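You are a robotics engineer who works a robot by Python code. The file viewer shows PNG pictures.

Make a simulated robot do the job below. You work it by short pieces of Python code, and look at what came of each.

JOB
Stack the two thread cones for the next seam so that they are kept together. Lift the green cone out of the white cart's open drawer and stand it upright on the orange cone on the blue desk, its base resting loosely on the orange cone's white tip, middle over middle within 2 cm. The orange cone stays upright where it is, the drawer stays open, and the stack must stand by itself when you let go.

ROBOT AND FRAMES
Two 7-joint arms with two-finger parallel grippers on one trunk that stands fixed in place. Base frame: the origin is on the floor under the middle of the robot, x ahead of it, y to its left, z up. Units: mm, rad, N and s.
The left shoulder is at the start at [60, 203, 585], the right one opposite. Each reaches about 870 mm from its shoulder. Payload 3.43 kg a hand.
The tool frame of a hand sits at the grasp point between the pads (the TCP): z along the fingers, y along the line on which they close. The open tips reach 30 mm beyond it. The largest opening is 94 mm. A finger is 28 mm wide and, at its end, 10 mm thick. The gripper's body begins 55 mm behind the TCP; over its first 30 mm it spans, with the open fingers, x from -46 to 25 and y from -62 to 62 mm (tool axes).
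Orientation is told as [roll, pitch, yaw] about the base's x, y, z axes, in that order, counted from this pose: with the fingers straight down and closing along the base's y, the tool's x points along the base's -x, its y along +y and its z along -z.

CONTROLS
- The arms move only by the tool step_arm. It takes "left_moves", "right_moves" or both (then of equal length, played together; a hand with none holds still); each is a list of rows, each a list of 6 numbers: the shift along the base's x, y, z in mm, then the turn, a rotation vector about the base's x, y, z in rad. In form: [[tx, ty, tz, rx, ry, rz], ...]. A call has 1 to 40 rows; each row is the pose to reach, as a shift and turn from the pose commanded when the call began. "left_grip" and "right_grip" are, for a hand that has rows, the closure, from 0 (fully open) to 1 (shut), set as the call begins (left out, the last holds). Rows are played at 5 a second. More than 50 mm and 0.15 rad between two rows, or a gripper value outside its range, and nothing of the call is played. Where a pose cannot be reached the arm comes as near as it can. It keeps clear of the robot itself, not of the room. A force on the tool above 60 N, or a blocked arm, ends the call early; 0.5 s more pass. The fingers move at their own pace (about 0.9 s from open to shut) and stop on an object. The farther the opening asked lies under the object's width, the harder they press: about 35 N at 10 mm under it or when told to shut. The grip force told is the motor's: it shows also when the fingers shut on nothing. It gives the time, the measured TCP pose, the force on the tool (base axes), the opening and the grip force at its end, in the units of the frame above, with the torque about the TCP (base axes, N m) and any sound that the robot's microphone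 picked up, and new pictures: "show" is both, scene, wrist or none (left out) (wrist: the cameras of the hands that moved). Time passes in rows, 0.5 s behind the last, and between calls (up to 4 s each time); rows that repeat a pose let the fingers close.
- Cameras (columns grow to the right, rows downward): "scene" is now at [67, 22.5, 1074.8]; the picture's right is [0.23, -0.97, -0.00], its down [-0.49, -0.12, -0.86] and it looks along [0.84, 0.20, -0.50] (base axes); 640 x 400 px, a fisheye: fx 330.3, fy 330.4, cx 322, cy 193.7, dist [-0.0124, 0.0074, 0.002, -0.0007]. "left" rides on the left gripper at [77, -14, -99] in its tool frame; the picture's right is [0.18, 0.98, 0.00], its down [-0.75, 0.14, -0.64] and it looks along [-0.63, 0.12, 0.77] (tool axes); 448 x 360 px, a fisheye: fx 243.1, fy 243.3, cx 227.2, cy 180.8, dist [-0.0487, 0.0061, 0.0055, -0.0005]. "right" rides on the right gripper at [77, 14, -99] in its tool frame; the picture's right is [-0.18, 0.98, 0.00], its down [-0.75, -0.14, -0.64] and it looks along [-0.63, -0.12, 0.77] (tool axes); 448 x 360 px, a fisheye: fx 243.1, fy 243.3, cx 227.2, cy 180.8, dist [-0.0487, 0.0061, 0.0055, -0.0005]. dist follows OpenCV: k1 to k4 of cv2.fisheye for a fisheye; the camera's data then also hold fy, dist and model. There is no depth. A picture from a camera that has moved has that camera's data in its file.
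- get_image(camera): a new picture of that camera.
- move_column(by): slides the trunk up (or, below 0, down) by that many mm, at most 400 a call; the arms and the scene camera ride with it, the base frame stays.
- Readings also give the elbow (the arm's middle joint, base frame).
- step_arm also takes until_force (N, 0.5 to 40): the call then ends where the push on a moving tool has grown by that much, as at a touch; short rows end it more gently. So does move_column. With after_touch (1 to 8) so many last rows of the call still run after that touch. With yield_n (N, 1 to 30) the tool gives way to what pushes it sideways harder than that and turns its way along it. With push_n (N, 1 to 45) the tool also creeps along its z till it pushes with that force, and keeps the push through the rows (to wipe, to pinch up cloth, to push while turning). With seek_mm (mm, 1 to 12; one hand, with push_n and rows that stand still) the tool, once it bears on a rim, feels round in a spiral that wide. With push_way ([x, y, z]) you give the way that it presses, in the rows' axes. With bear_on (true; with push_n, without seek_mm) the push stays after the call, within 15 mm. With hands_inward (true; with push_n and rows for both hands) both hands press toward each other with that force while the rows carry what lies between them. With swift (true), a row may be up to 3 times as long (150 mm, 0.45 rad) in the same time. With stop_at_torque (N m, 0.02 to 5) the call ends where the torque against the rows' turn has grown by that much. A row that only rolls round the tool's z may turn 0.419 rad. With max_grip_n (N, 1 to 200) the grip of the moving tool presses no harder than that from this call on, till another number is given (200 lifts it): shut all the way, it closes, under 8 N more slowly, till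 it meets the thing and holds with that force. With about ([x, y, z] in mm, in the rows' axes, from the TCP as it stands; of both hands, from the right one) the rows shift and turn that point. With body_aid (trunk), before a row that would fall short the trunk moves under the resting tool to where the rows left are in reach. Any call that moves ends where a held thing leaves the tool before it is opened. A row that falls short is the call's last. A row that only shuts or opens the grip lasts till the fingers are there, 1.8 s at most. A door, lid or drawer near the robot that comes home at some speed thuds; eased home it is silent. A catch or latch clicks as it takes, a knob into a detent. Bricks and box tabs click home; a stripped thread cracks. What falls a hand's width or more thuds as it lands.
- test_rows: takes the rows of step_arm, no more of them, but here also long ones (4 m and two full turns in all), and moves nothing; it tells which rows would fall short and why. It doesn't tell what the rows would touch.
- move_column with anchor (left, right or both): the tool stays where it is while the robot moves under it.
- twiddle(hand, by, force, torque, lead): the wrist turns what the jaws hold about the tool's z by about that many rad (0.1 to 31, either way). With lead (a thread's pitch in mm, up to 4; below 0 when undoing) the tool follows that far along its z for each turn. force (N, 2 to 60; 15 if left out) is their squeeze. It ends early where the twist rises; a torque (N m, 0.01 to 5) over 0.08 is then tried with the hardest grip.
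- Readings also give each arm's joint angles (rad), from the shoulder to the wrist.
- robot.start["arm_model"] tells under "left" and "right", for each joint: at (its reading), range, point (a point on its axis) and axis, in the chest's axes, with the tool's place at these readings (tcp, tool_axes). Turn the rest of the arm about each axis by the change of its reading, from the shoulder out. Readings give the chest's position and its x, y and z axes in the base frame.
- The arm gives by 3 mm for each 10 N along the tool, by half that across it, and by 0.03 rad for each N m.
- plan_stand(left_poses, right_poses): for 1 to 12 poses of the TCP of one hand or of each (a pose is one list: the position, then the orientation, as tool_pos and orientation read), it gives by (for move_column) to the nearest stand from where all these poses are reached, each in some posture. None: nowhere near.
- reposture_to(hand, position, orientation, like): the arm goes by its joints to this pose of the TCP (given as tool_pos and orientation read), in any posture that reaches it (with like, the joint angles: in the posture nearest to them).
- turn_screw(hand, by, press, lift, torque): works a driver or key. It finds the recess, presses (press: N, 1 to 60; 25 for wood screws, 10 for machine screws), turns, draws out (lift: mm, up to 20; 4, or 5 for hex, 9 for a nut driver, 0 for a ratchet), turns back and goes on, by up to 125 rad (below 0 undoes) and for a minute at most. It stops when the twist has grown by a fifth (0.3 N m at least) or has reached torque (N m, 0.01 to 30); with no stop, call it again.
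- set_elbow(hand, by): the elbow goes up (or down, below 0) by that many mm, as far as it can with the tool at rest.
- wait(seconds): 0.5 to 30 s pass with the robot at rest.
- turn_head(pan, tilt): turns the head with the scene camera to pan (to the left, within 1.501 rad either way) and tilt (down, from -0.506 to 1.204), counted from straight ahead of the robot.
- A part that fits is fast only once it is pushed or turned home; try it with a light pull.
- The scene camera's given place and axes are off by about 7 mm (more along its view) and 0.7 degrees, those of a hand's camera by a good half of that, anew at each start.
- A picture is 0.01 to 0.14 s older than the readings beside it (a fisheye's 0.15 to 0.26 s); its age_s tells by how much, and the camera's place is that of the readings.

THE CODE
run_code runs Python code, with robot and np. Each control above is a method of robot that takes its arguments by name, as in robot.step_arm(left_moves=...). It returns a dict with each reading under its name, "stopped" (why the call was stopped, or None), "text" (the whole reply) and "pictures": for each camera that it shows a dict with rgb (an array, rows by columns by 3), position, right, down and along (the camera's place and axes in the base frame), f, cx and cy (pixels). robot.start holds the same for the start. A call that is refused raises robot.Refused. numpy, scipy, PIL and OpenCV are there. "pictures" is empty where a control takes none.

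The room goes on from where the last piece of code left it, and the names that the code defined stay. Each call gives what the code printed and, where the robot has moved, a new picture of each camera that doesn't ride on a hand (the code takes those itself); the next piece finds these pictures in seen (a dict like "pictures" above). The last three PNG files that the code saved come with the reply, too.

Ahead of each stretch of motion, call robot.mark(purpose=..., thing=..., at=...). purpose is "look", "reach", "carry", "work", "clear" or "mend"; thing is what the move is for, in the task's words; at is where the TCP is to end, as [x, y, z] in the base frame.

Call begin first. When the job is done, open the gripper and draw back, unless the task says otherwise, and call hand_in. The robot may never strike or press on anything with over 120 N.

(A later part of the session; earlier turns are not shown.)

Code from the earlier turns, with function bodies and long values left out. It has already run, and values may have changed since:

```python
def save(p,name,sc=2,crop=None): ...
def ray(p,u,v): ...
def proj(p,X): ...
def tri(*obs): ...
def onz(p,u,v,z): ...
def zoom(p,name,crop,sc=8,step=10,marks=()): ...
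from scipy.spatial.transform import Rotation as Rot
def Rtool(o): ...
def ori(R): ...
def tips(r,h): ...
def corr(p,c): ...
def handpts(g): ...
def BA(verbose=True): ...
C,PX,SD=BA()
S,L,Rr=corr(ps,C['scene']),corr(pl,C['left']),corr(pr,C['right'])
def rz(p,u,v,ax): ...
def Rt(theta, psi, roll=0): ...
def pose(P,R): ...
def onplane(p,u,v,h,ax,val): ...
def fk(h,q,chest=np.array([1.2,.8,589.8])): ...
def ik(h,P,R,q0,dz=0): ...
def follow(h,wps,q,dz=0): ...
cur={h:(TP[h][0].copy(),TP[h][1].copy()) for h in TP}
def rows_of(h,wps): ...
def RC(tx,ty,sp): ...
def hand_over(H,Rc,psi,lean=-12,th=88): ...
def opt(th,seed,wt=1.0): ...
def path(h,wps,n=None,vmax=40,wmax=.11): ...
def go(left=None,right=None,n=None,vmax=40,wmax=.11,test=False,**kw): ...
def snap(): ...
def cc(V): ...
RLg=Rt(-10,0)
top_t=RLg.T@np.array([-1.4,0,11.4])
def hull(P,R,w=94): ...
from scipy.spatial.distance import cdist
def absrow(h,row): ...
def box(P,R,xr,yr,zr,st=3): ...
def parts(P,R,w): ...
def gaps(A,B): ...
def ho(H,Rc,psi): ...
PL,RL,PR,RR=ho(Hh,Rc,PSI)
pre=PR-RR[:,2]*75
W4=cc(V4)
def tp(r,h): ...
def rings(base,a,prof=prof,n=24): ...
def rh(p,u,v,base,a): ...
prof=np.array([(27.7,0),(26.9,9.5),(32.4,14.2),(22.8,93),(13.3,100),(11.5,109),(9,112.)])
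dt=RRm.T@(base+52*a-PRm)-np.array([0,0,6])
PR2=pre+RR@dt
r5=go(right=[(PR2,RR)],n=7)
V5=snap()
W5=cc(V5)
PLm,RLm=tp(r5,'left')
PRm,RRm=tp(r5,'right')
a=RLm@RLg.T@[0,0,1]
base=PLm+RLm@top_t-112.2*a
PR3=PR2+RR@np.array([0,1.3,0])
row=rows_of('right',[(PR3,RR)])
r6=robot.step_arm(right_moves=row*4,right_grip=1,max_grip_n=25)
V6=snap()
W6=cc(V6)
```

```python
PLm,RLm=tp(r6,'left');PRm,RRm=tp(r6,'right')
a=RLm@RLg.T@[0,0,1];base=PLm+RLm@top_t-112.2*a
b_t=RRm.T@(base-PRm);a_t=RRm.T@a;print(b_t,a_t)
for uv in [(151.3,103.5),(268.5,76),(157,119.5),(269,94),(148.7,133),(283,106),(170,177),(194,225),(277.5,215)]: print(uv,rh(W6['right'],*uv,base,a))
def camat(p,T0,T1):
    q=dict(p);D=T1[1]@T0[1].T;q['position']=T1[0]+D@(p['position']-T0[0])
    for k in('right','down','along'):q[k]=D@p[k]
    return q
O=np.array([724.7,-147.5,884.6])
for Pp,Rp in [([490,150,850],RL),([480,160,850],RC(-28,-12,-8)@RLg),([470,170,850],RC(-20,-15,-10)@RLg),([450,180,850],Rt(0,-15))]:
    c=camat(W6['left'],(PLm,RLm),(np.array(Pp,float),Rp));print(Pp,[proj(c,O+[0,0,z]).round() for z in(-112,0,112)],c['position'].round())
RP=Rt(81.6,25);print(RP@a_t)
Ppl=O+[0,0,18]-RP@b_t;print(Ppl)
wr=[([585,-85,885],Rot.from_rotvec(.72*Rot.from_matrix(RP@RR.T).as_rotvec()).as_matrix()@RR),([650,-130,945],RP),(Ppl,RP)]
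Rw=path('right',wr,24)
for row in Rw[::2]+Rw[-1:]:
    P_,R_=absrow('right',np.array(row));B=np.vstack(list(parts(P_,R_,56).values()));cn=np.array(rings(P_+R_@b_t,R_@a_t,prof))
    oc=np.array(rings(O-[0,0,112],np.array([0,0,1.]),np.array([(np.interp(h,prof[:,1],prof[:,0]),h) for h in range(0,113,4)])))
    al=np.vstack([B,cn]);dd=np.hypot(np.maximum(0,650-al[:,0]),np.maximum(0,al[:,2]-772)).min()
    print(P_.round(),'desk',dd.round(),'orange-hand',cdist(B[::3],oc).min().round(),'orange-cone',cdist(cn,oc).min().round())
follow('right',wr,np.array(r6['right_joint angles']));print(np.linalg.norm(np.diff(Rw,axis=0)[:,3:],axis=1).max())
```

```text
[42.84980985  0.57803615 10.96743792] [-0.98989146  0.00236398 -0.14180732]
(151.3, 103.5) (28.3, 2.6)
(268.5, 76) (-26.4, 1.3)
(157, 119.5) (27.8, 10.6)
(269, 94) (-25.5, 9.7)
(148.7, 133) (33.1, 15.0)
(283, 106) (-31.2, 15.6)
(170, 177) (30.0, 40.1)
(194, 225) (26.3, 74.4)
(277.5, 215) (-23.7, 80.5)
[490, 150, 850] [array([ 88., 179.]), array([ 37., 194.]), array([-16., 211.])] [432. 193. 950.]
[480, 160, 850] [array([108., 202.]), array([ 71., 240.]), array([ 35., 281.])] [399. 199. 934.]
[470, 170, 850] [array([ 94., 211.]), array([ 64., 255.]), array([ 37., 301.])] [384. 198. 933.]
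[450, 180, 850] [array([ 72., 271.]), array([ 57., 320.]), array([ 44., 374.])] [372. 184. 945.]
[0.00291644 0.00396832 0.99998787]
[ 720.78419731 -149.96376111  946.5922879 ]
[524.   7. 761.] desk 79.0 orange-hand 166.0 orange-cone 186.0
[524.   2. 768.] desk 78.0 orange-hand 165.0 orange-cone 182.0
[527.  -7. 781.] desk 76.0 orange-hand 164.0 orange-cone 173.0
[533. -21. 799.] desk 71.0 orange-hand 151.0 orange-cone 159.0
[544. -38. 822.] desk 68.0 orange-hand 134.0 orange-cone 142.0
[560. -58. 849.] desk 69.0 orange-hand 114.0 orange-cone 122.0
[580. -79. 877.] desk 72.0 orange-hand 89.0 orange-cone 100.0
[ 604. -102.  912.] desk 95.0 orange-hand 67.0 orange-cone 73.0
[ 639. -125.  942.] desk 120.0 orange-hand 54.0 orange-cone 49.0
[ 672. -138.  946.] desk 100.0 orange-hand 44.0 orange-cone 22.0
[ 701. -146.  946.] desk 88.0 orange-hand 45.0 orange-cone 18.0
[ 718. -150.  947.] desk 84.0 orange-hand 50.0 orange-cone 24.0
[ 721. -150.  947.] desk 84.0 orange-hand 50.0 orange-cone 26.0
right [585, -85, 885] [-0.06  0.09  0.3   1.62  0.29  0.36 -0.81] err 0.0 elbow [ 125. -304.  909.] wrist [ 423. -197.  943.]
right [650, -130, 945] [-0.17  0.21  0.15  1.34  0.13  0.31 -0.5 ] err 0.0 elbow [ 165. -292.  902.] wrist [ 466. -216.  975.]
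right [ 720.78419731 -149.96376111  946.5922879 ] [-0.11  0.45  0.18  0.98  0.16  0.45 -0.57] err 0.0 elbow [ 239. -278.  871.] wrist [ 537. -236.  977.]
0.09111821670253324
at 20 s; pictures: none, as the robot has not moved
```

```python
b_t=b_t+np.array([-1.3,-0.9,0])
Ppl=O+[0,0,18]-RP@b_t
wr[-1]=(Ppl,RP)
RLr=RC(-37,-10,3)@RLg
wl=[(PL-RL[:,2]*55,RL),([480,165,855],RLr)]
Lr=[[0.]*6]*3+path('left',wl,12);Rw=path('right',wr,22)
Rrows=[[0.]*6]*9+Rw;Lrows=Lr+[Lr[-1]]*(len(Rrows)-len(Lr))
print([round(np.linalg.norm(x[:3])) for x in Lrows[:15]])
t=robot.test_rows(left_moves=Lrows,right_moves=Rrows)['text'];print(t)
if 'every row' in t:
    robot.mark(purpose='carry',thing='green cone',at=[float(v) for v in Ppl.round()])
    r7=robot.step_arm(left_moves=Lrows,right_moves=Rrows,left_grip=0.36);print(r7['text'])
    if not r7['stopped']: cur['left']=(np.array(wl[-1][0],float),RLr);cur['right']=(Ppl,RP)
    V7=snap();W7=cc(V7)
    zoom(W7['left'],'a.png',(0,130,150,290),7,10,marks=[O]);zoom(W7['right'],'b.png',(100,0,330,240),5,10,marks=[O]);zoom(W7['scene'],'c.png',(420,30,600,190),7,10,marks=[O])
```

```text
[0, 0, 0, 4, 13, 28, 43, 57, 69, 83, 98, 112, 125, 134, 137]
every row is in reach
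clock: 27.5
left_tool_pos: [479.4, 164.7, 855.8]
left_orientation: [-0.651, 0.008, -0.008]
left_wrist_force: [-0.6, -0.5, -0.3]
left_ft_torque: [0.02, -0.05, -0.03]
left_grip_width: 59.9
left_gripper_force: 0.0
left_joint angles: [-0.026, 0.265, 0.19, 1.065, 0.25, 1.754, 0.258]
left_elbow: [183.0, 306.7, 891.3]
right_tool_pos: [717.5, -147.2, 944.7]
right_orientation: [-0.033, -1.427, 0.475]
right_wrist_force: [0.1, 0.7, -1.3]
right_ft_torque: [0.01, -0.01, 0.01]
right_grip_width: 55.4
right_gripper_force: 20.9
right_joint angles: [-0.075, 0.422, 0.232, 1.033, 0.131, 0.417, -0.569]
right_elbow: [233.5, -284.7, 872.5]
left joints allow a turn about the tool's z of: [4.014, -2.793]
right joints allow a turn about the tool's z of: [4.014, -2.967]
trunk travel left (down, up): [-140.0, 110.0]
chest position: [0.3, 0.5, 589.5]
chest axes: [[1.0, 0.0, -0.0026], [0.0, 1.0, -0.0001], [0.0026, 0.0001, 1.0]]
head pan, tilt: [0.234, 0.524]
at 27 s; pictures: scene, a.png, b.png, c.png
```

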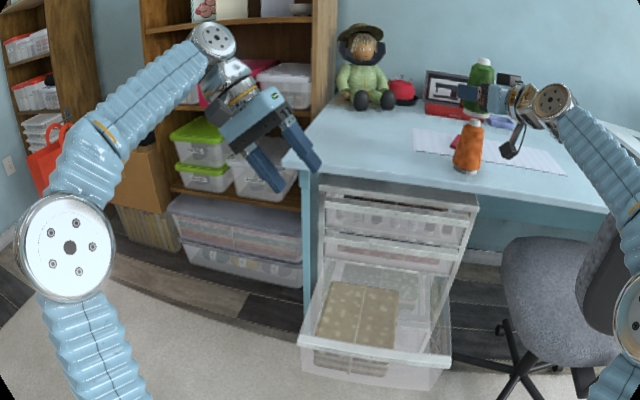

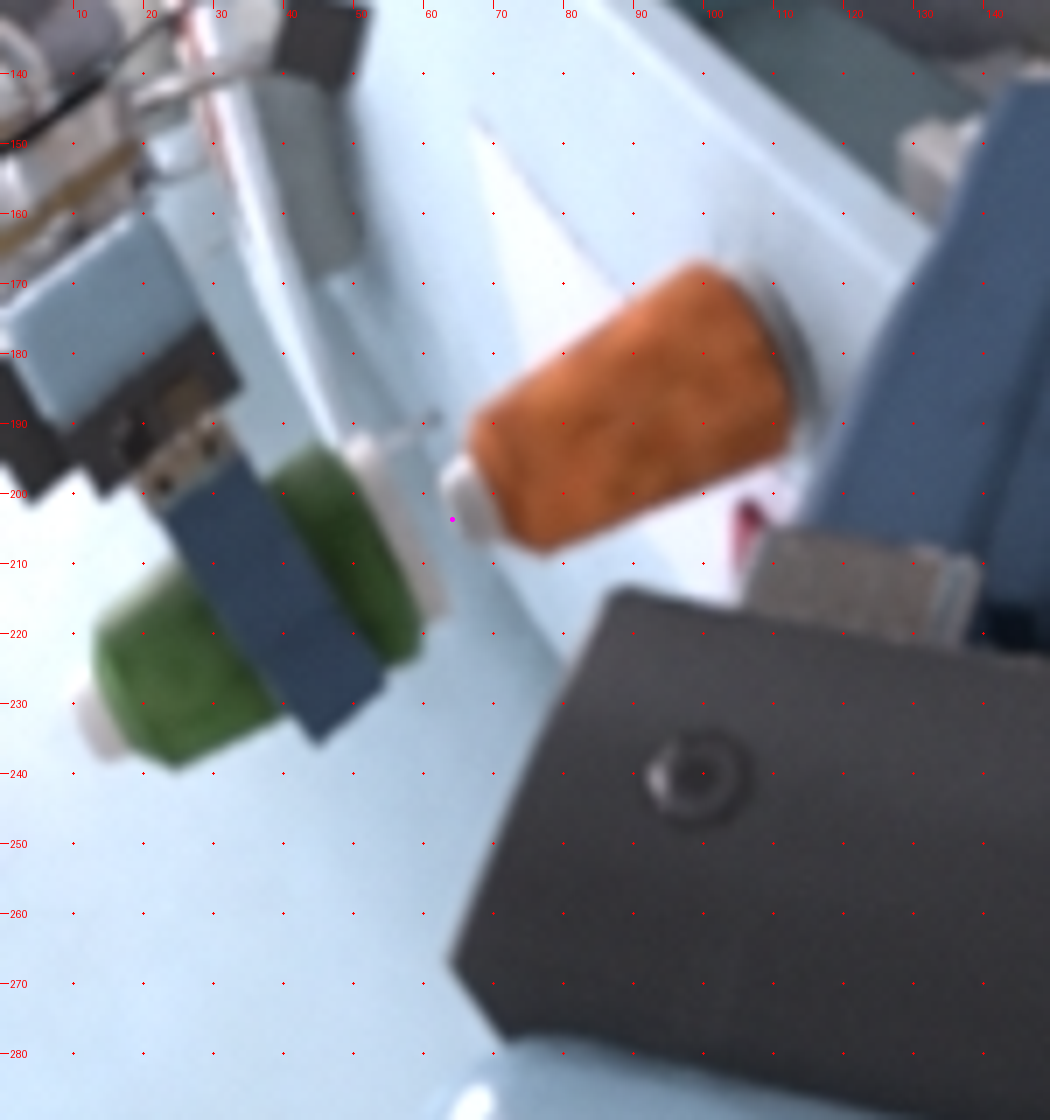

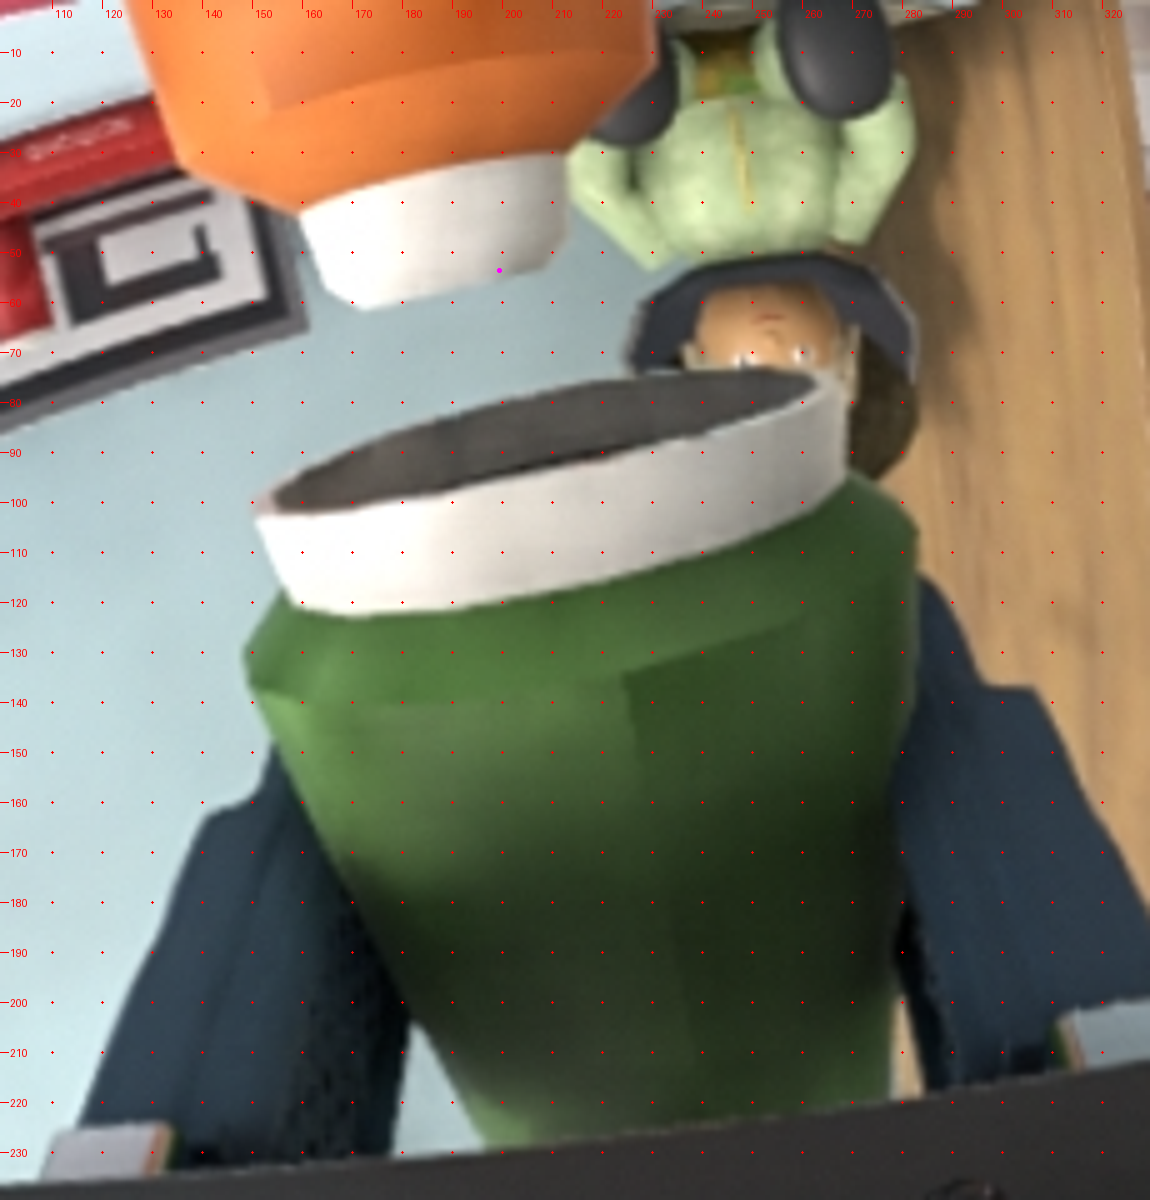

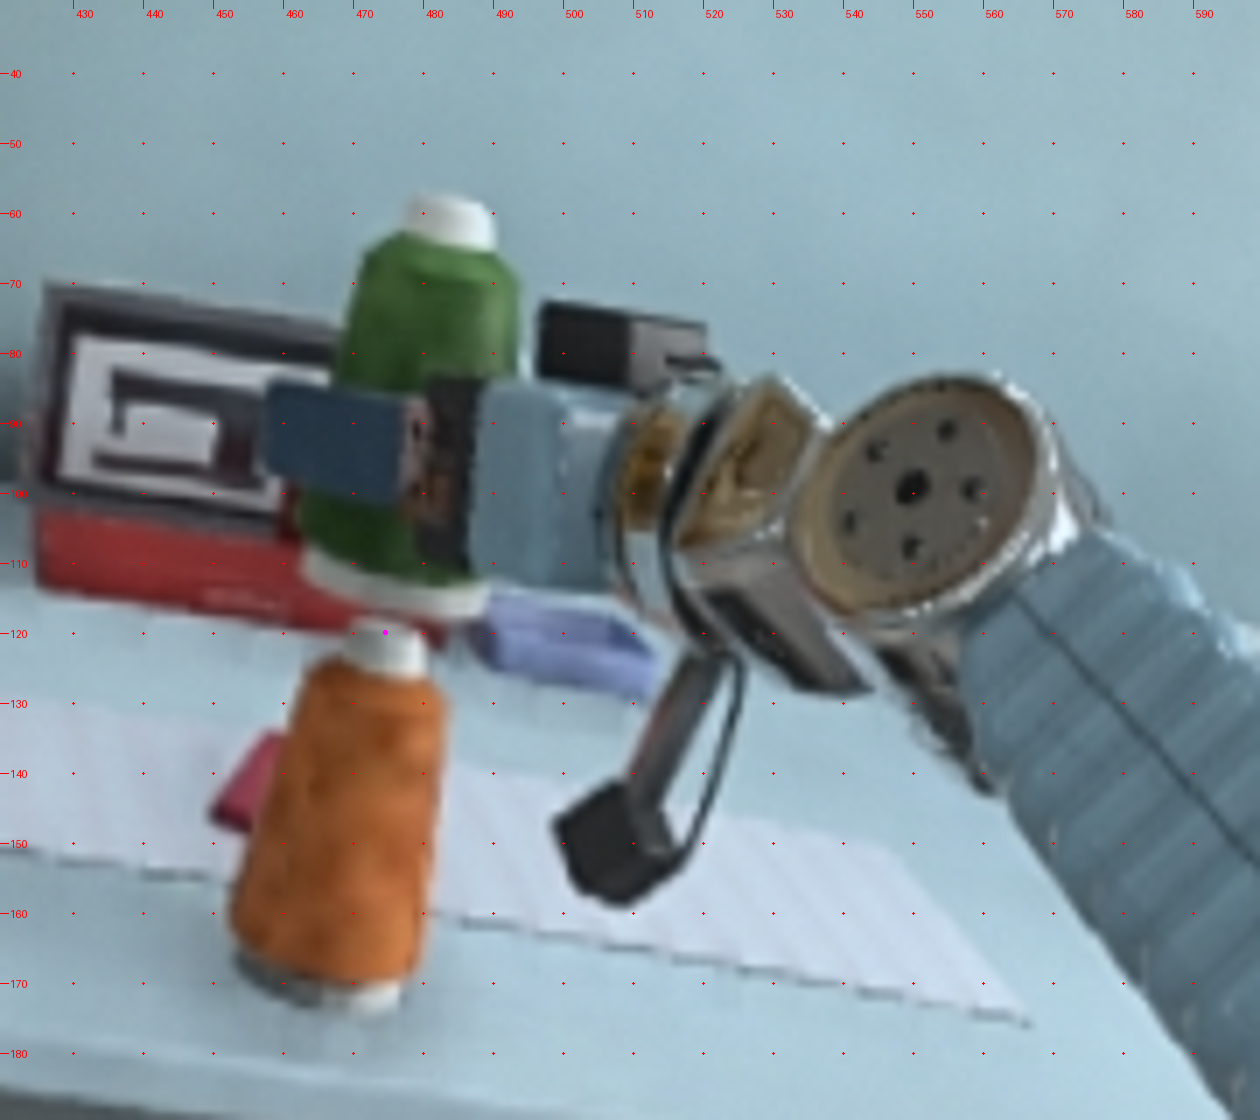

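```python
Z=np.array([0,0,1.])
def mid(p,uv1,uv2):
    o,d1=ray(p,*uv1);_,d2=ray(p,*uv2)
    a1,h1=rh(p,*uv1,O,Z);a2,h2=rh(p,*uv2,O,Z)
    n=np.cross(d1+d2,Z);n/=np.linalg.norm(n)
    return n[:2],(a1+a2)/2,abs(a1-a2)/2,h1,h2
M={'o':{'right':[((159.7,42),(213.3,30)),((134,30.5),(230.5,9.5)),((164.5,56.5),(213,46))],'left':[((66.3,189),(76.5,209)),((98.5,166.3),(112,193.5))],'scene':[((463,126),(483.5,129.5)),((452,161),(479.3,167))]},
'gb':{'right':[((150.7,102.5),(268.7,76)),((148.2,132),(283,106))],'left':[((45,192.7),(59.5,223)),((52,191.7),(64,217))],'scene':[((462.3,110.5),(488.3,115.5))]},
'gt':{'right':[((194,225),(278,208))],'left':[((13,220),(24.5,240))],'scene':[((471.7,66),(494,70)),((477.3,61.5),(490.5,63.5))]}}
cen={}
for k,m in M.items():
    A=[];b=[]
    for c,prs in m.items():
        for u1,u2 in prs:
            n,off,rad,h1,h2=mid(W7[c],u1,u2);print(k,c,n.round(2),round(off,1),round(rad,1),h1,h2);w=1/np.sqrt(len(prs));A.append(n*w);b.append(off*w)
    cen[k]=np.linalg.lstsq(np.array(A),np.array(b),rcond=None)[0];print(k,cen[k].round(1))
PRm,RRm=tp(r7,'right');print(PRm+RRm@b_t-O,RRm@a_t)
u,v=proj(W7['scene'],O+[0,5,0]);print('sign',rh(W7['scene'],u,v,O,Z))
```

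```text
o right [ 0.27 -0.96] 4.2 12.5 -10.1 -10.2
o right [ 0.27 -0.96] 4.6 22.3 -18.8 -19.0
o right [ 0.27 -0.96] 4.6 11.4 -2.5 -2.4
o left [-0.74 -0.67] 1.0 21.6 -17.1 -18.4
o left [-0.74 -0.67] 1.8 31.0 -100.2 -102.2
o scene [-0.25 -0.97] 0.3 22.0 -18.7 -15.4
o scene [-0.25 -0.97] 0.8 31.0 -101.5 -98.8
o [ 2.  -2.9]
gb right [ 0.32 -0.95] -1.2 28.4 16.9 15.5
gb right [ 0.32 -0.95] -1.2 33.2 29.8 30.2
gb left [-0.75 -0.66] 4.7 31.4 27.0 27.0
gb left [-0.75 -0.66] 4.9 26.4 12.8 12.8
gb scene [-0.25 -0.97] -1.3 27.5 13.7 16.2
gb [-5.5  0.8]
gt right [ 0.32 -0.95] -1.7 26.1 92.1 91.3
gt left [-0.75 -0.67] 2.2 20.9 112.2 109.4
gt scene [-0.25 -0.97] -1.2 22.6 108.2 109.9
gt scene [-0.25 -0.97] -0.7 13.3 119.4 121.1
gt [-3.4  1.1]
[-2.54432001  1.92553128 17.40975116] [-0.00174183  0.0070223   0.99997383]
sign (-4.9, -0.3)
at 27 s; pictures: none, as the robot has not moved
```

```python
P8=Ppl+np.array([7.5,-3.7,-10])
robot.mark(purpose='carry',thing='green cone',at=[float(v) for v in P8.round()])
r8=go(right=[(P8,RP)],n=4)
V8=snap();W8=cc(V8)
zoom(W8['left'],'a.png',(0,150,130,260),9,10);zoom(W8['right'],'b.png',(120,0,310,170),7,10);zoom(W8['scene'],'c.png',(430,45,540,185),8,10)
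```

```text
clock: 28.5
left_tool_pos: [479.4, 164.7, 855.9]
left_orientation: [-0.651, 0.004, -0.008]
left_wrist_force: [-0.3, -0.5, 0.1]
left_ft_torque: [0.01, 0.02, 0.02]
left_grip_width: 59.9
left_gripper_force: 0.1
left_joint angles: [-0.026, 0.265, 0.19, 1.065, 0.25, 1.754, 0.258]
left_elbow: [183.0, 306.7, 891.3]
right_tool_pos: [724.9, -153.7, 934.9]
right_orientation: [-0.039, -1.426, 0.478]
right_wrist_force: [0.0, -0.8, -1.5]
right_ft_torque: [-0.01, 0.05, 0.04]
right_grip_width: 55.4
right_gripper_force: 21.2
right_joint angles: [-0.045, 0.442, 0.255, 1.03, 0.148, 0.407, -0.602]
right_elbow: [237.7, -291.2, 868.6]
right joints allow a turn about the tool's z of: [4.014, -2.967]
trunk travel left (down, up): [-140.0, 110.0]
chest position: [0.4, 0.4, 589.5]
chest axes: [[1.0, 0.0, -0.0027], [0.0, 1.0, -0.0001], [0.0027, 0.0001, 1.0]]
head pan, tilt: [0.234, 0.524]
at 29 s; pictures: scene, a.png, b.png, c.png
```

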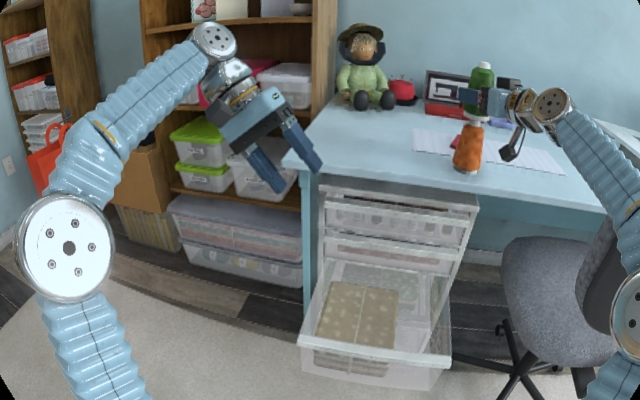

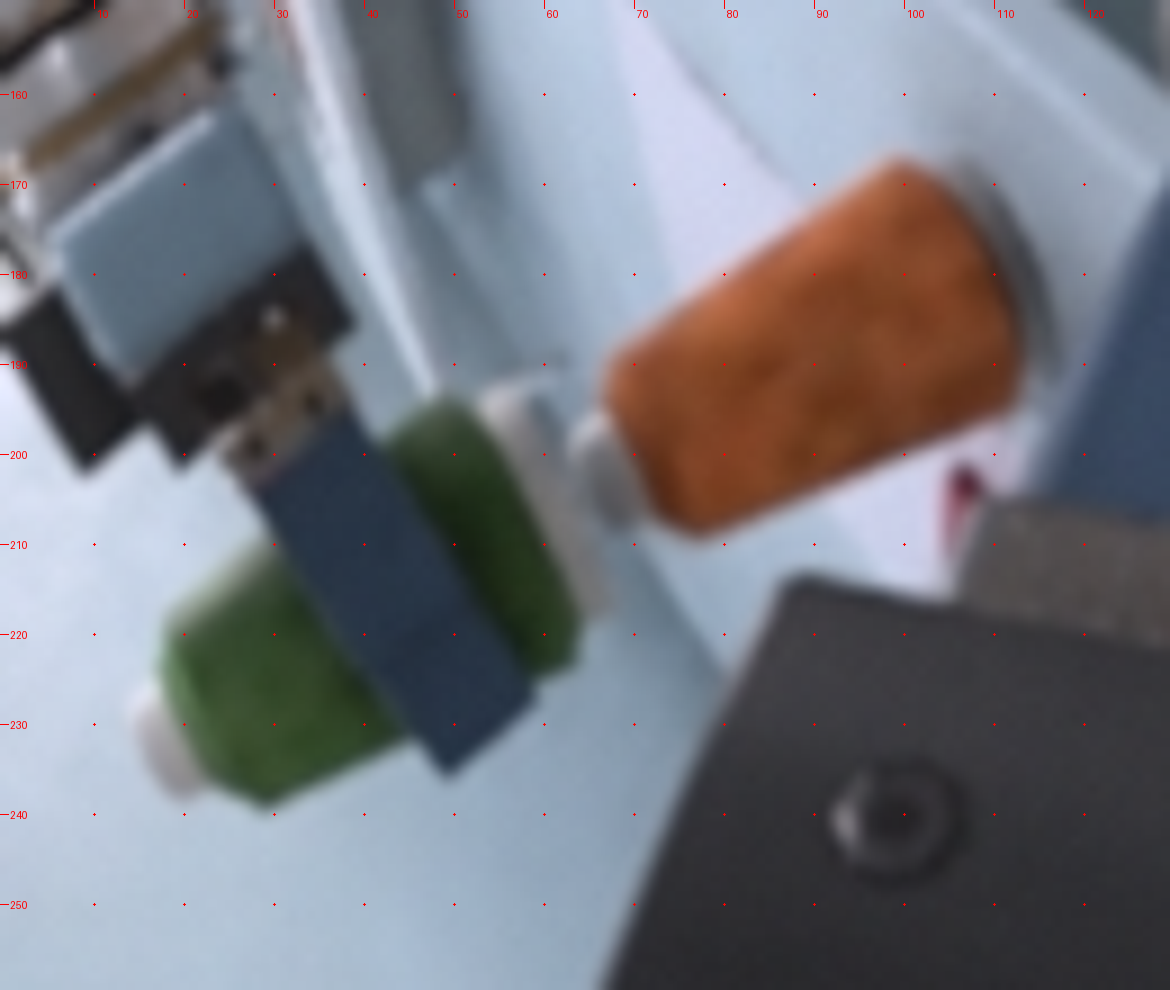

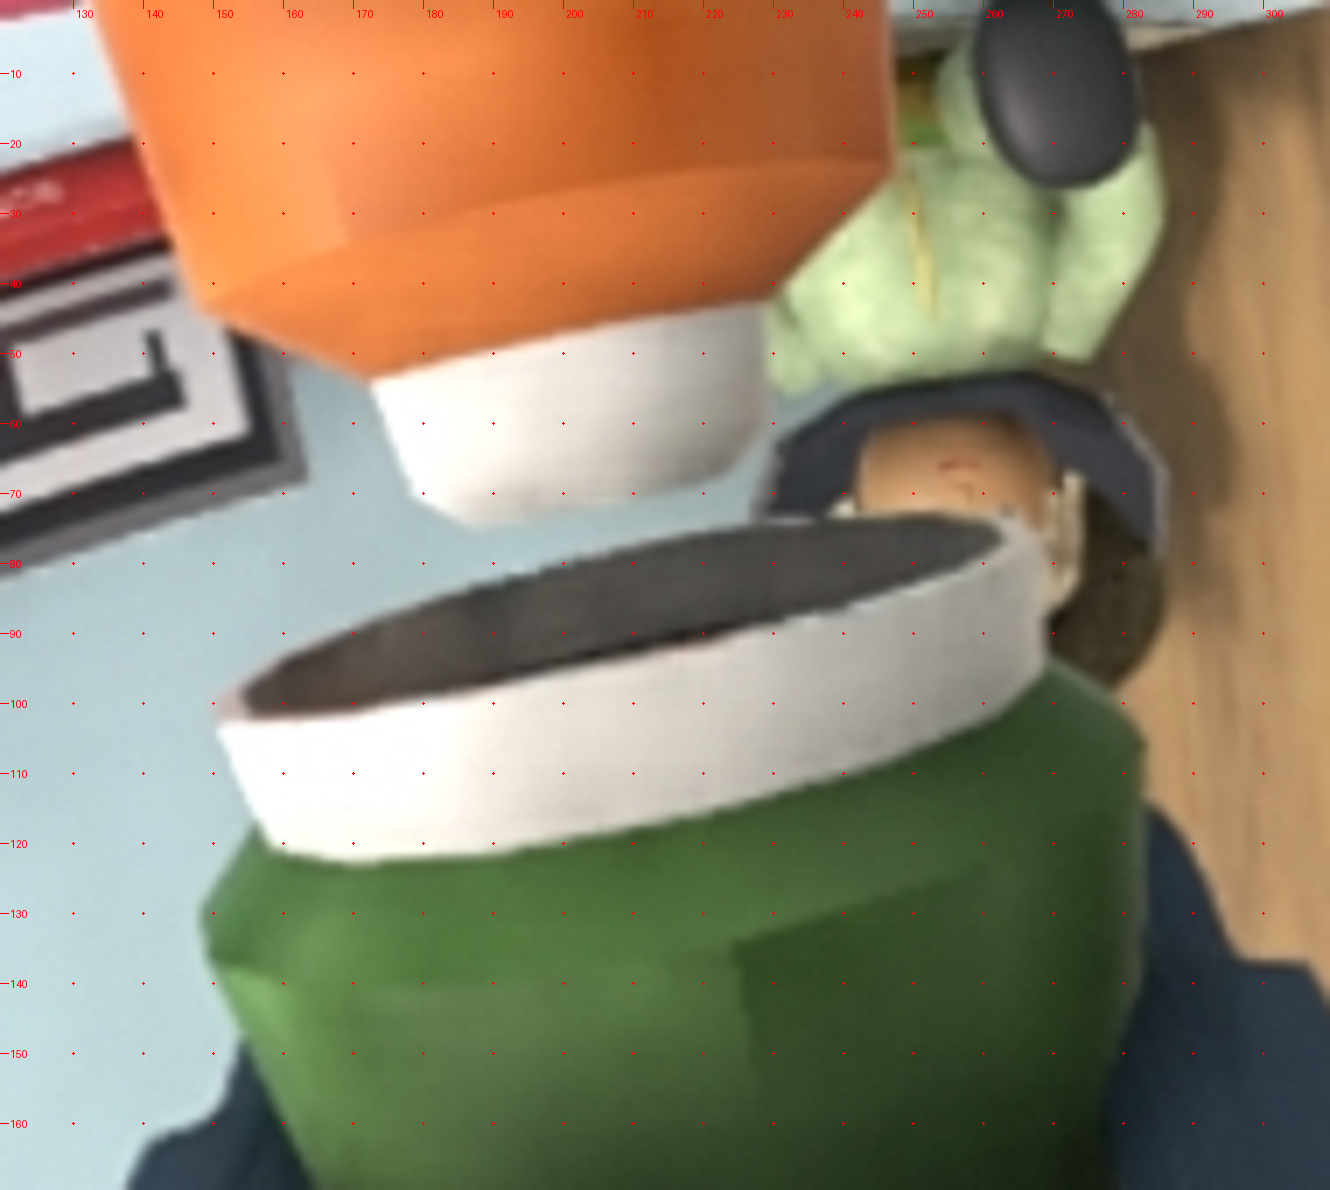

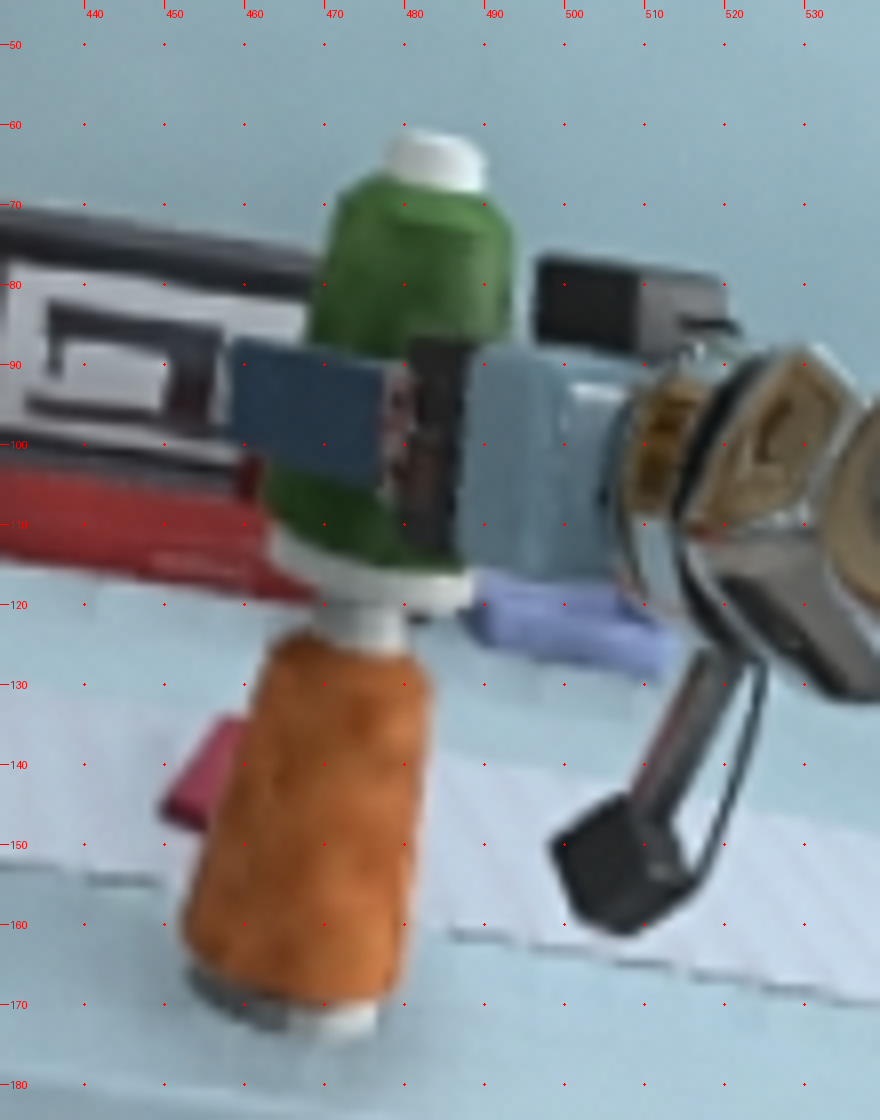

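```python
def centres(M,W):
    cen={}
    for k,m in M.items():
        A=[];b=[]
        for c,prs in m.items():
            for u1,u2 in prs:
                n,off,rad,h1,h2=mid(W[c],u1,u2);print(k,c,n.round(2),round(off,1),round(rad,1),h1,h2);w=1/np.sqrt(len(prs));A.append(n*w);b.append(off*w)
        cen[k]=np.linalg.lstsq(np.array(A),np.array(b),rcond=None)[0];print(' =>',k,cen[k].round(1))
    return cen
M={'o':{'right':[((172.5,54),(229,42.5)),((147.3,43),(247.5,23.3)),((178.5,70),(229,61))],'left':[((66.5,189.3),(76.7,209.7)),((98.7,166.6),(112.3,194))],'scene':[((463,126),(483.3,129.5)),((452,161),(479.3,167))]},
'gb':{'right':[((150.5,102.3),(268.7,76)),((148.2,132),(283,106))],'left':[((48.7,192.8),(63.5,223)),((56.5,191.5),(67.7,217))],'scene':[((462.7,113.7),(488.5,119))]},
'gt':{'left':[((18,218.7),(29,239.7))],'scene':[((471.7,69.3),(493.8,73.5)),((477.5,65),(490.2,67))]}}
cen=centres(M,W8);print(cen['o']-cen['gb'])
```

```text
o right [ 0.31 -0.95] 5.2 12.6 -10.8 -11.0
o right [ 0.31 -0.95] 5.3 22.0 -18.7 -18.7
o right [ 0.31 -0.95] 5.4 11.2 -2.9 -2.4
o left [-0.74 -0.67] -0.1 21.9 -17.0 -17.9
o left [-0.74 -0.67] 0.8 31.3 -100.2 -102.1
o scene [-0.25 -0.97] 0.2 21.8 -18.7 -15.5
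o scene [-0.25 -0.97] 0.9 31.0 -101.5 -98.8
 => o [ 3.8 -3.3]
gb right [ 0.32 -0.95] 4.9 27.0 7.5 6.6
gb right [ 0.32 -0.95] 4.8 31.6 19.7 20.8
gb left [-0.74 -0.67] 0.9 31.6 20.2 19.8
gb left [-0.74 -0.67] 1.1 26.3 4.1 6.1
gb scene [-0.25 -0.97] 0.7 27.5 7.2 9.1
 => gb [ 2.8 -3.1]
gt left [-0.74 -0.67] -1.2 21.6 101.6 100.8
gt scene [-0.25 -0.97] -0.3 22.5 101.6 102.9
gt scene [-0.25 -0.97] 0.2 12.8 112.5 114.0
 => gt [ 2.1 -0.5]
[ 1.06050793 -0.16476703]
at 29 s; pictures: none, as the robot has not moved
```

```python
robot.mark(purpose='carry',thing='green cone',at=[float(v) for v in (P8+[1,0,-15]).round()])
rows=[[1.0*min(1,i/3),-0.3*min(1,i/3),-1.2*i,0,0,0] for i in range(1,41)]
r9=robot.step_arm(right_moves=rows,until_force=1.5);print(r9['text'])
V9=snap();W9=cc(V9)
zoom(W9['left'],'a.png',(0,150,130,260),9,10);zoom(W9['right'],'b.png',(120,0,310,230),5,10);zoom(W9['scene'],'c.png',(430,45,540,185),8,10)
```

```text
clock: 30.5
left_tool_pos: [479.5, 164.7, 855.8]
left_orientation: [-0.651, 0.006, -0.008]
left_wrist_force: [-0.1, 0.5, 0.1]
left_ft_torque: [-0.01, -0.01, -0.01]
left_grip_width: 59.9
left_gripper_force: 0.0
left_joint angles: [-0.026, 0.265, 0.19, 1.065, 0.25, 1.754, 0.258]
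left_elbow: [183.0, 306.7, 891.3]
right_tool_pos: [727.3, -153.7, 928.8]
right_orientation: [-0.033, -1.427, 0.475]
right_wrist_force: [-0.2, 0.1, -0.5]
right_ft_torque: [0.0, 0.0, -0.01]
right_grip_width: 55.4
right_gripper_force: 20.9
right_joint angles: [-0.031, 0.442, 0.267, 1.047, 0.157, 0.391, -0.616]
right_elbow: [237.2, -286.7, 868.9]
right joints allow a turn about the tool's z of: [4.014, -2.967]
trunk travel left (down, up): [-140.0, 110.0]
chest position: [0.4, 0.5, 589.5]
chest axes: [[1.0, 0.0, -0.0027], [0.0, 1.0, -0.0001], [0.0027, 0.0001, 1.0]]
head pan, tilt: [0.234, 0.524]
stopped in row 7 (right hand): the force on the tool changed by as much as was asked; the commanded pose now lies on the row's line, as far along as the tool got
at 30 s; pictures: scene, a.png, b.png, c.png
```

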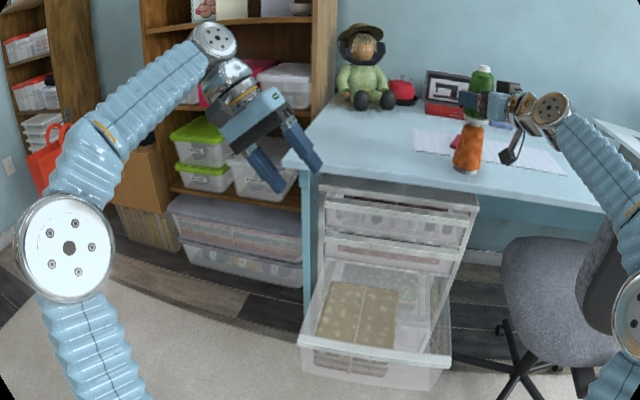

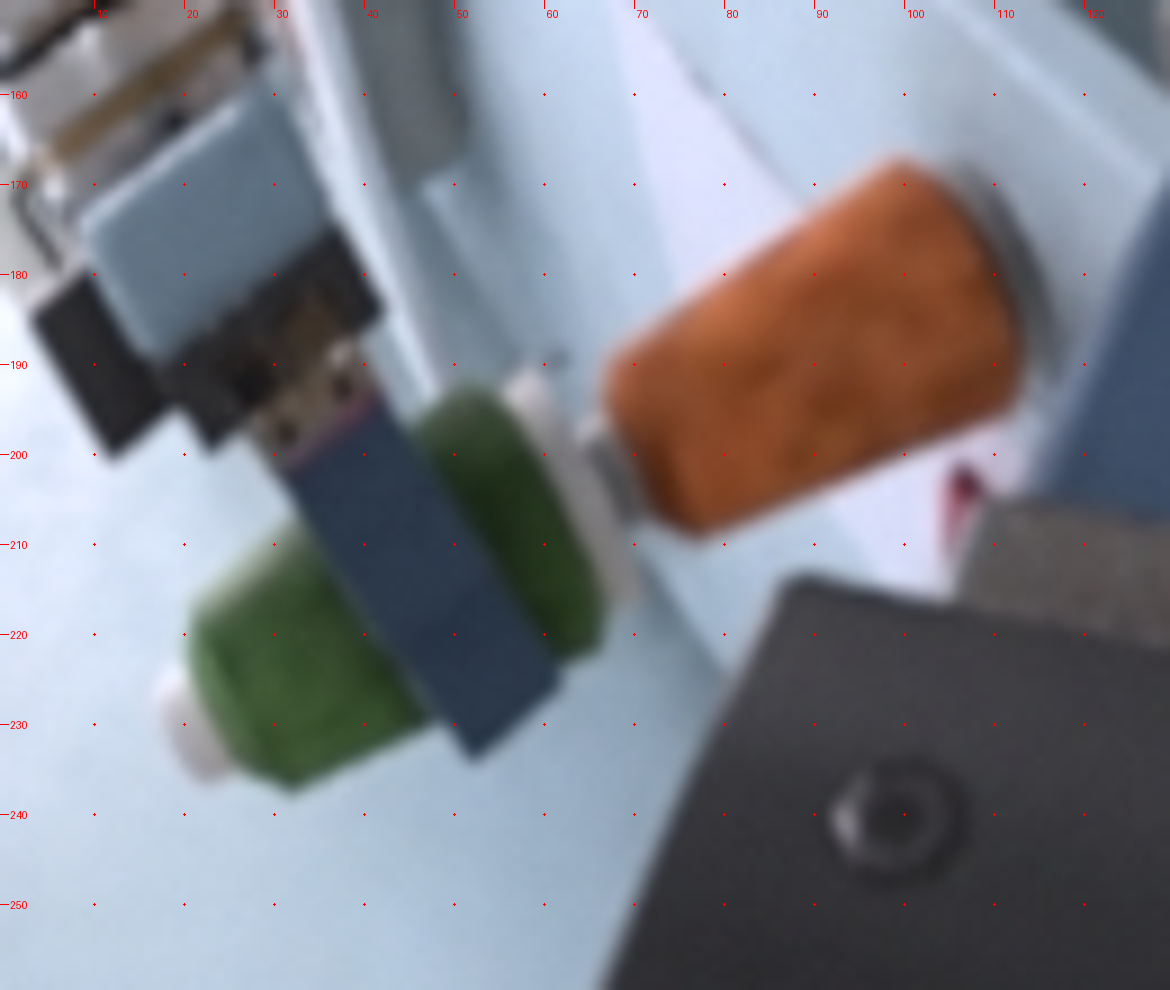

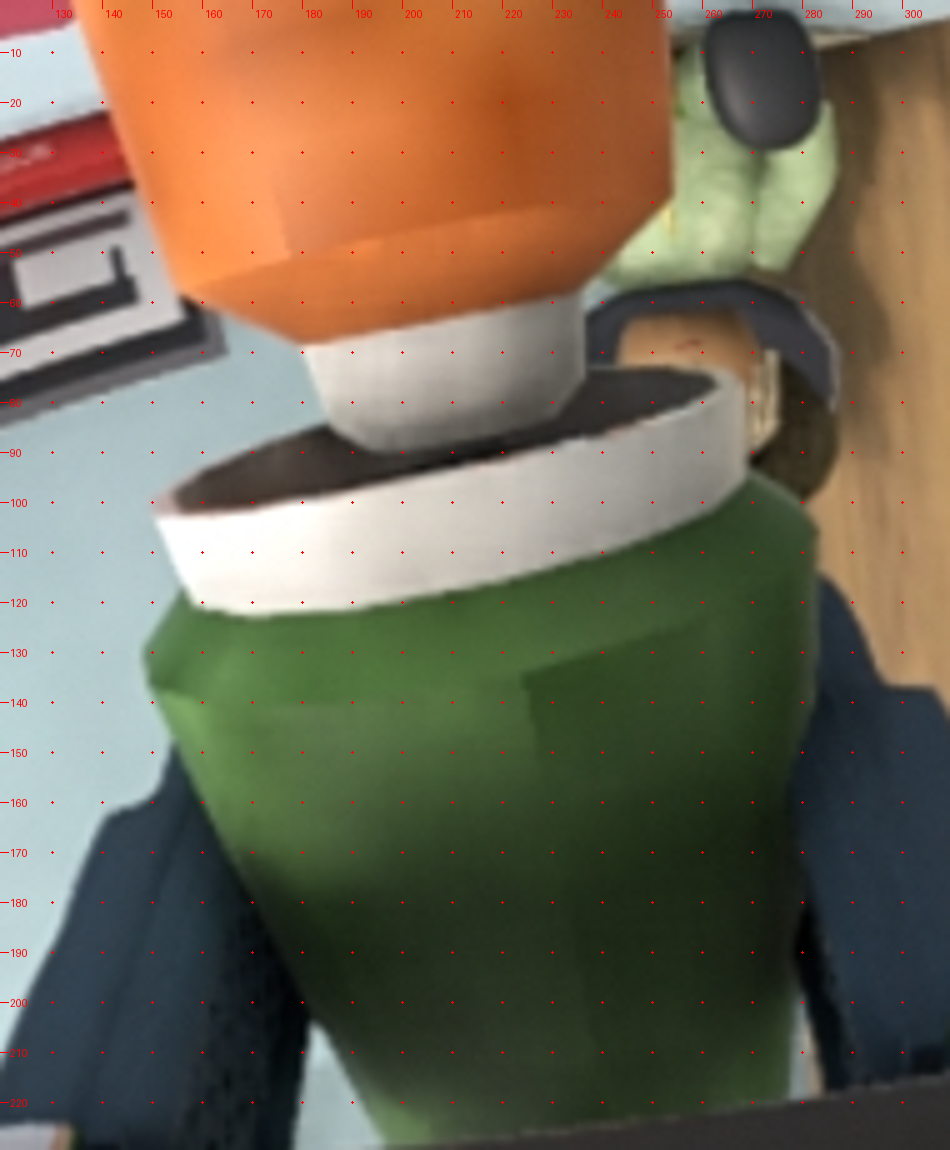

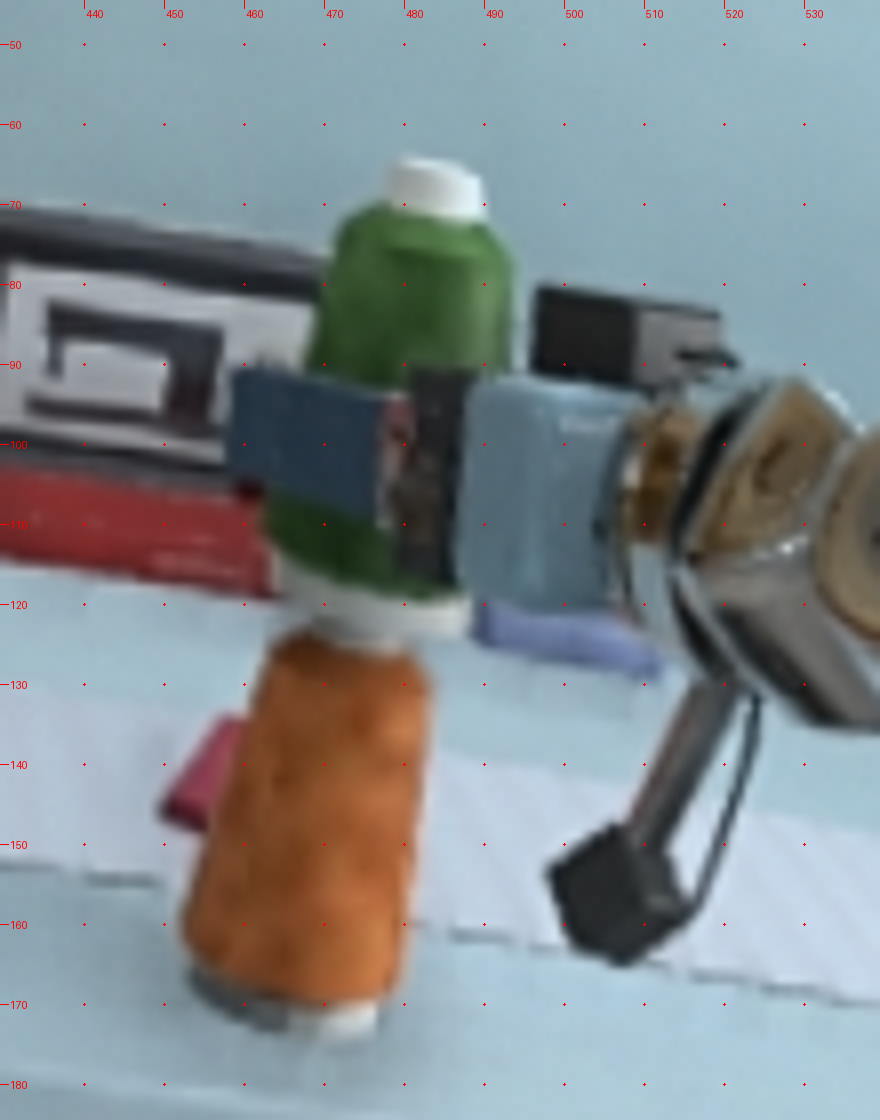

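```python
M={'o':{'right':[((179.7,68.7),(236.5,57.5)),((154.5,58),(254.5,38.5)),((185,83.5),(236.5,75))],'left':[((66.5,189.3),(76.7,209.7)),((98.7,166.6),(112.3,194))],'scene':[((463,126),(483.3,129.5)),((452,161),(479.3,167))]},
'gb':{'right':[((150.3,102.3),(268.7,76)),((148,132),(283,106))],'left':[((52,191.5),(66.5,221.3)),((59.3,190),(70.7,215.5))],'scene':[((462.5,116.5),(488.3,122))]},
'gt':{'left':[((21,217),(32,238))],'scene':[((471.5,72.5),(493.6,76.7)),((477.3,68),(490,70))]}}
cen=centres(M,W9);print(cen['o']-cen['gb'])
w=robot.wait(seconds=1.0);print({k:v for k,v in w.items() if 'force' in k or k=='right_tool_pos'})
```

```text
o right [ 0.33 -0.94] 4.9 12.4 -10.6 -10.7
o right [ 0.33 -0.94] 5.2 21.6 -18.1 -18.3
o right [ 0.33 -0.94] 5.2 11.3 -3.5 -2.7
o left [-0.74 -0.67] -0.2 22.0 -17.2 -18.0
o left [-0.74 -0.67] 0.8 31.3 -100.4 -102.3
o scene [-0.25 -0.97] 0.1 21.8 -18.8 -15.6
o scene [-0.25 -0.97] 0.8 31.0 -101.6 -98.9
 => o [ 3.7 -3.1]
gb right [ 0.32 -0.95] 6.4 26.5 0.0 -0.8
gb right [ 0.32 -0.95] 6.2 31.0 11.9 13.2
gb left [-0.74 -0.67] 0.4 31.2 12.6 12.4
gb left [-0.74 -0.67] 0.8 26.5 -2.7 -1.1
gb scene [-0.25 -0.97] 1.3 27.6 1.1 2.8
 => gb [ 4.3 -4.2]
gt left [-0.74 -0.67] -1.6 21.6 94.1 93.2
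gt scene [-0.25 -0.97] 0.1 22.6 95.0 96.5
gt scene [-0.25 -0.97] 0.6 12.9 106.4 108.0
 => gt [ 3.2 -1.2]
[-0.64168468  1.08084227]
{'left_wrist_force': [1.1, 0.1, -1.0], 'left_mean force': [-0.03, -0.11, 0.13], 'left_gripper_force': 0.0, 'right_tool_pos': [727.3, -153.7, 928.7], 'right_wrist_force': [-0.1, -0.2, 1.4], 'right_mean force': [-0.17, 0.07, 0.09], 'right_gripper_force': 21.0}
at 31 s; pictures: scene
```

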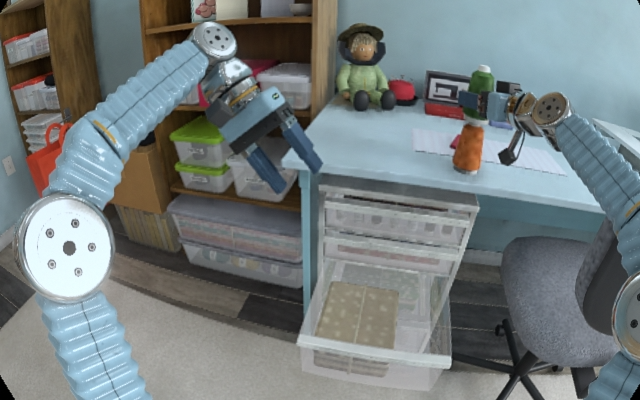

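```python
robot.mark(purpose='clear',thing='green cone',at=[727.,-154.,929.])
r10=robot.step_arm(right_moves=[[0.]*6],right_grip=0);print(r10['text'])
V10=snap();W10=cc(V10)
zoom(W10['left'],'a.png',(0,150,130,260),9,10);zoom(W10['right'],'b.png',(90,0,350,240),5,10);zoom(W10['scene'],'c.png',(430,45,540,185),8,10)
```

```text
clock: 32.2
left_tool_pos: [479.4, 164.8, 855.8]
left_orientation: [-0.653, 0.006, -0.005]
left_wrist_force: [-0.3, 0.2, 0.2]
left_mean force: [0.01, 0.23, -0.09]
left_ft_torque: [0.03, -0.02, 0.01]
left_grip_width: 59.9
left_gripper_force: 0.0
left_joint angles: [-0.026, 0.265, 0.19, 1.065, 0.25, 1.754, 0.258]
left_elbow: [183.0, 306.7, 891.3]
right_tool_pos: [726.1, -153.6, 928.5]
right_orientation: [-0.025, -1.427, 0.464]
right_wrist_force: [0.1, 0.2, 0.4]
right_mean force: [0.09, -0.22, -0.05]
right_ft_torque: [0.0, 0.01, 0.02]
right_grip_width: 93.9
right_gripper_force: 0.1
right_joint angles: [-0.03, 0.443, 0.269, 1.049, 0.159, 0.389, -0.616]
right_elbow: [237.2, -286.7, 868.9]
right joints allow a turn about the tool's z of: [4.014, -2.967]
trunk travel left (down, up): [-140.0, 110.0]
chest position: [0.3, 0.5, 589.5]
chest axes: [[1.0, 0.0, -0.0026], [0.0, 1.0, -0.0001], [0.0026, 0.0001, 1.0]]
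head pan, tilt: [0.234, 0.524]
at 32 s; pictures: scene, a.png, b.png, c.png
```

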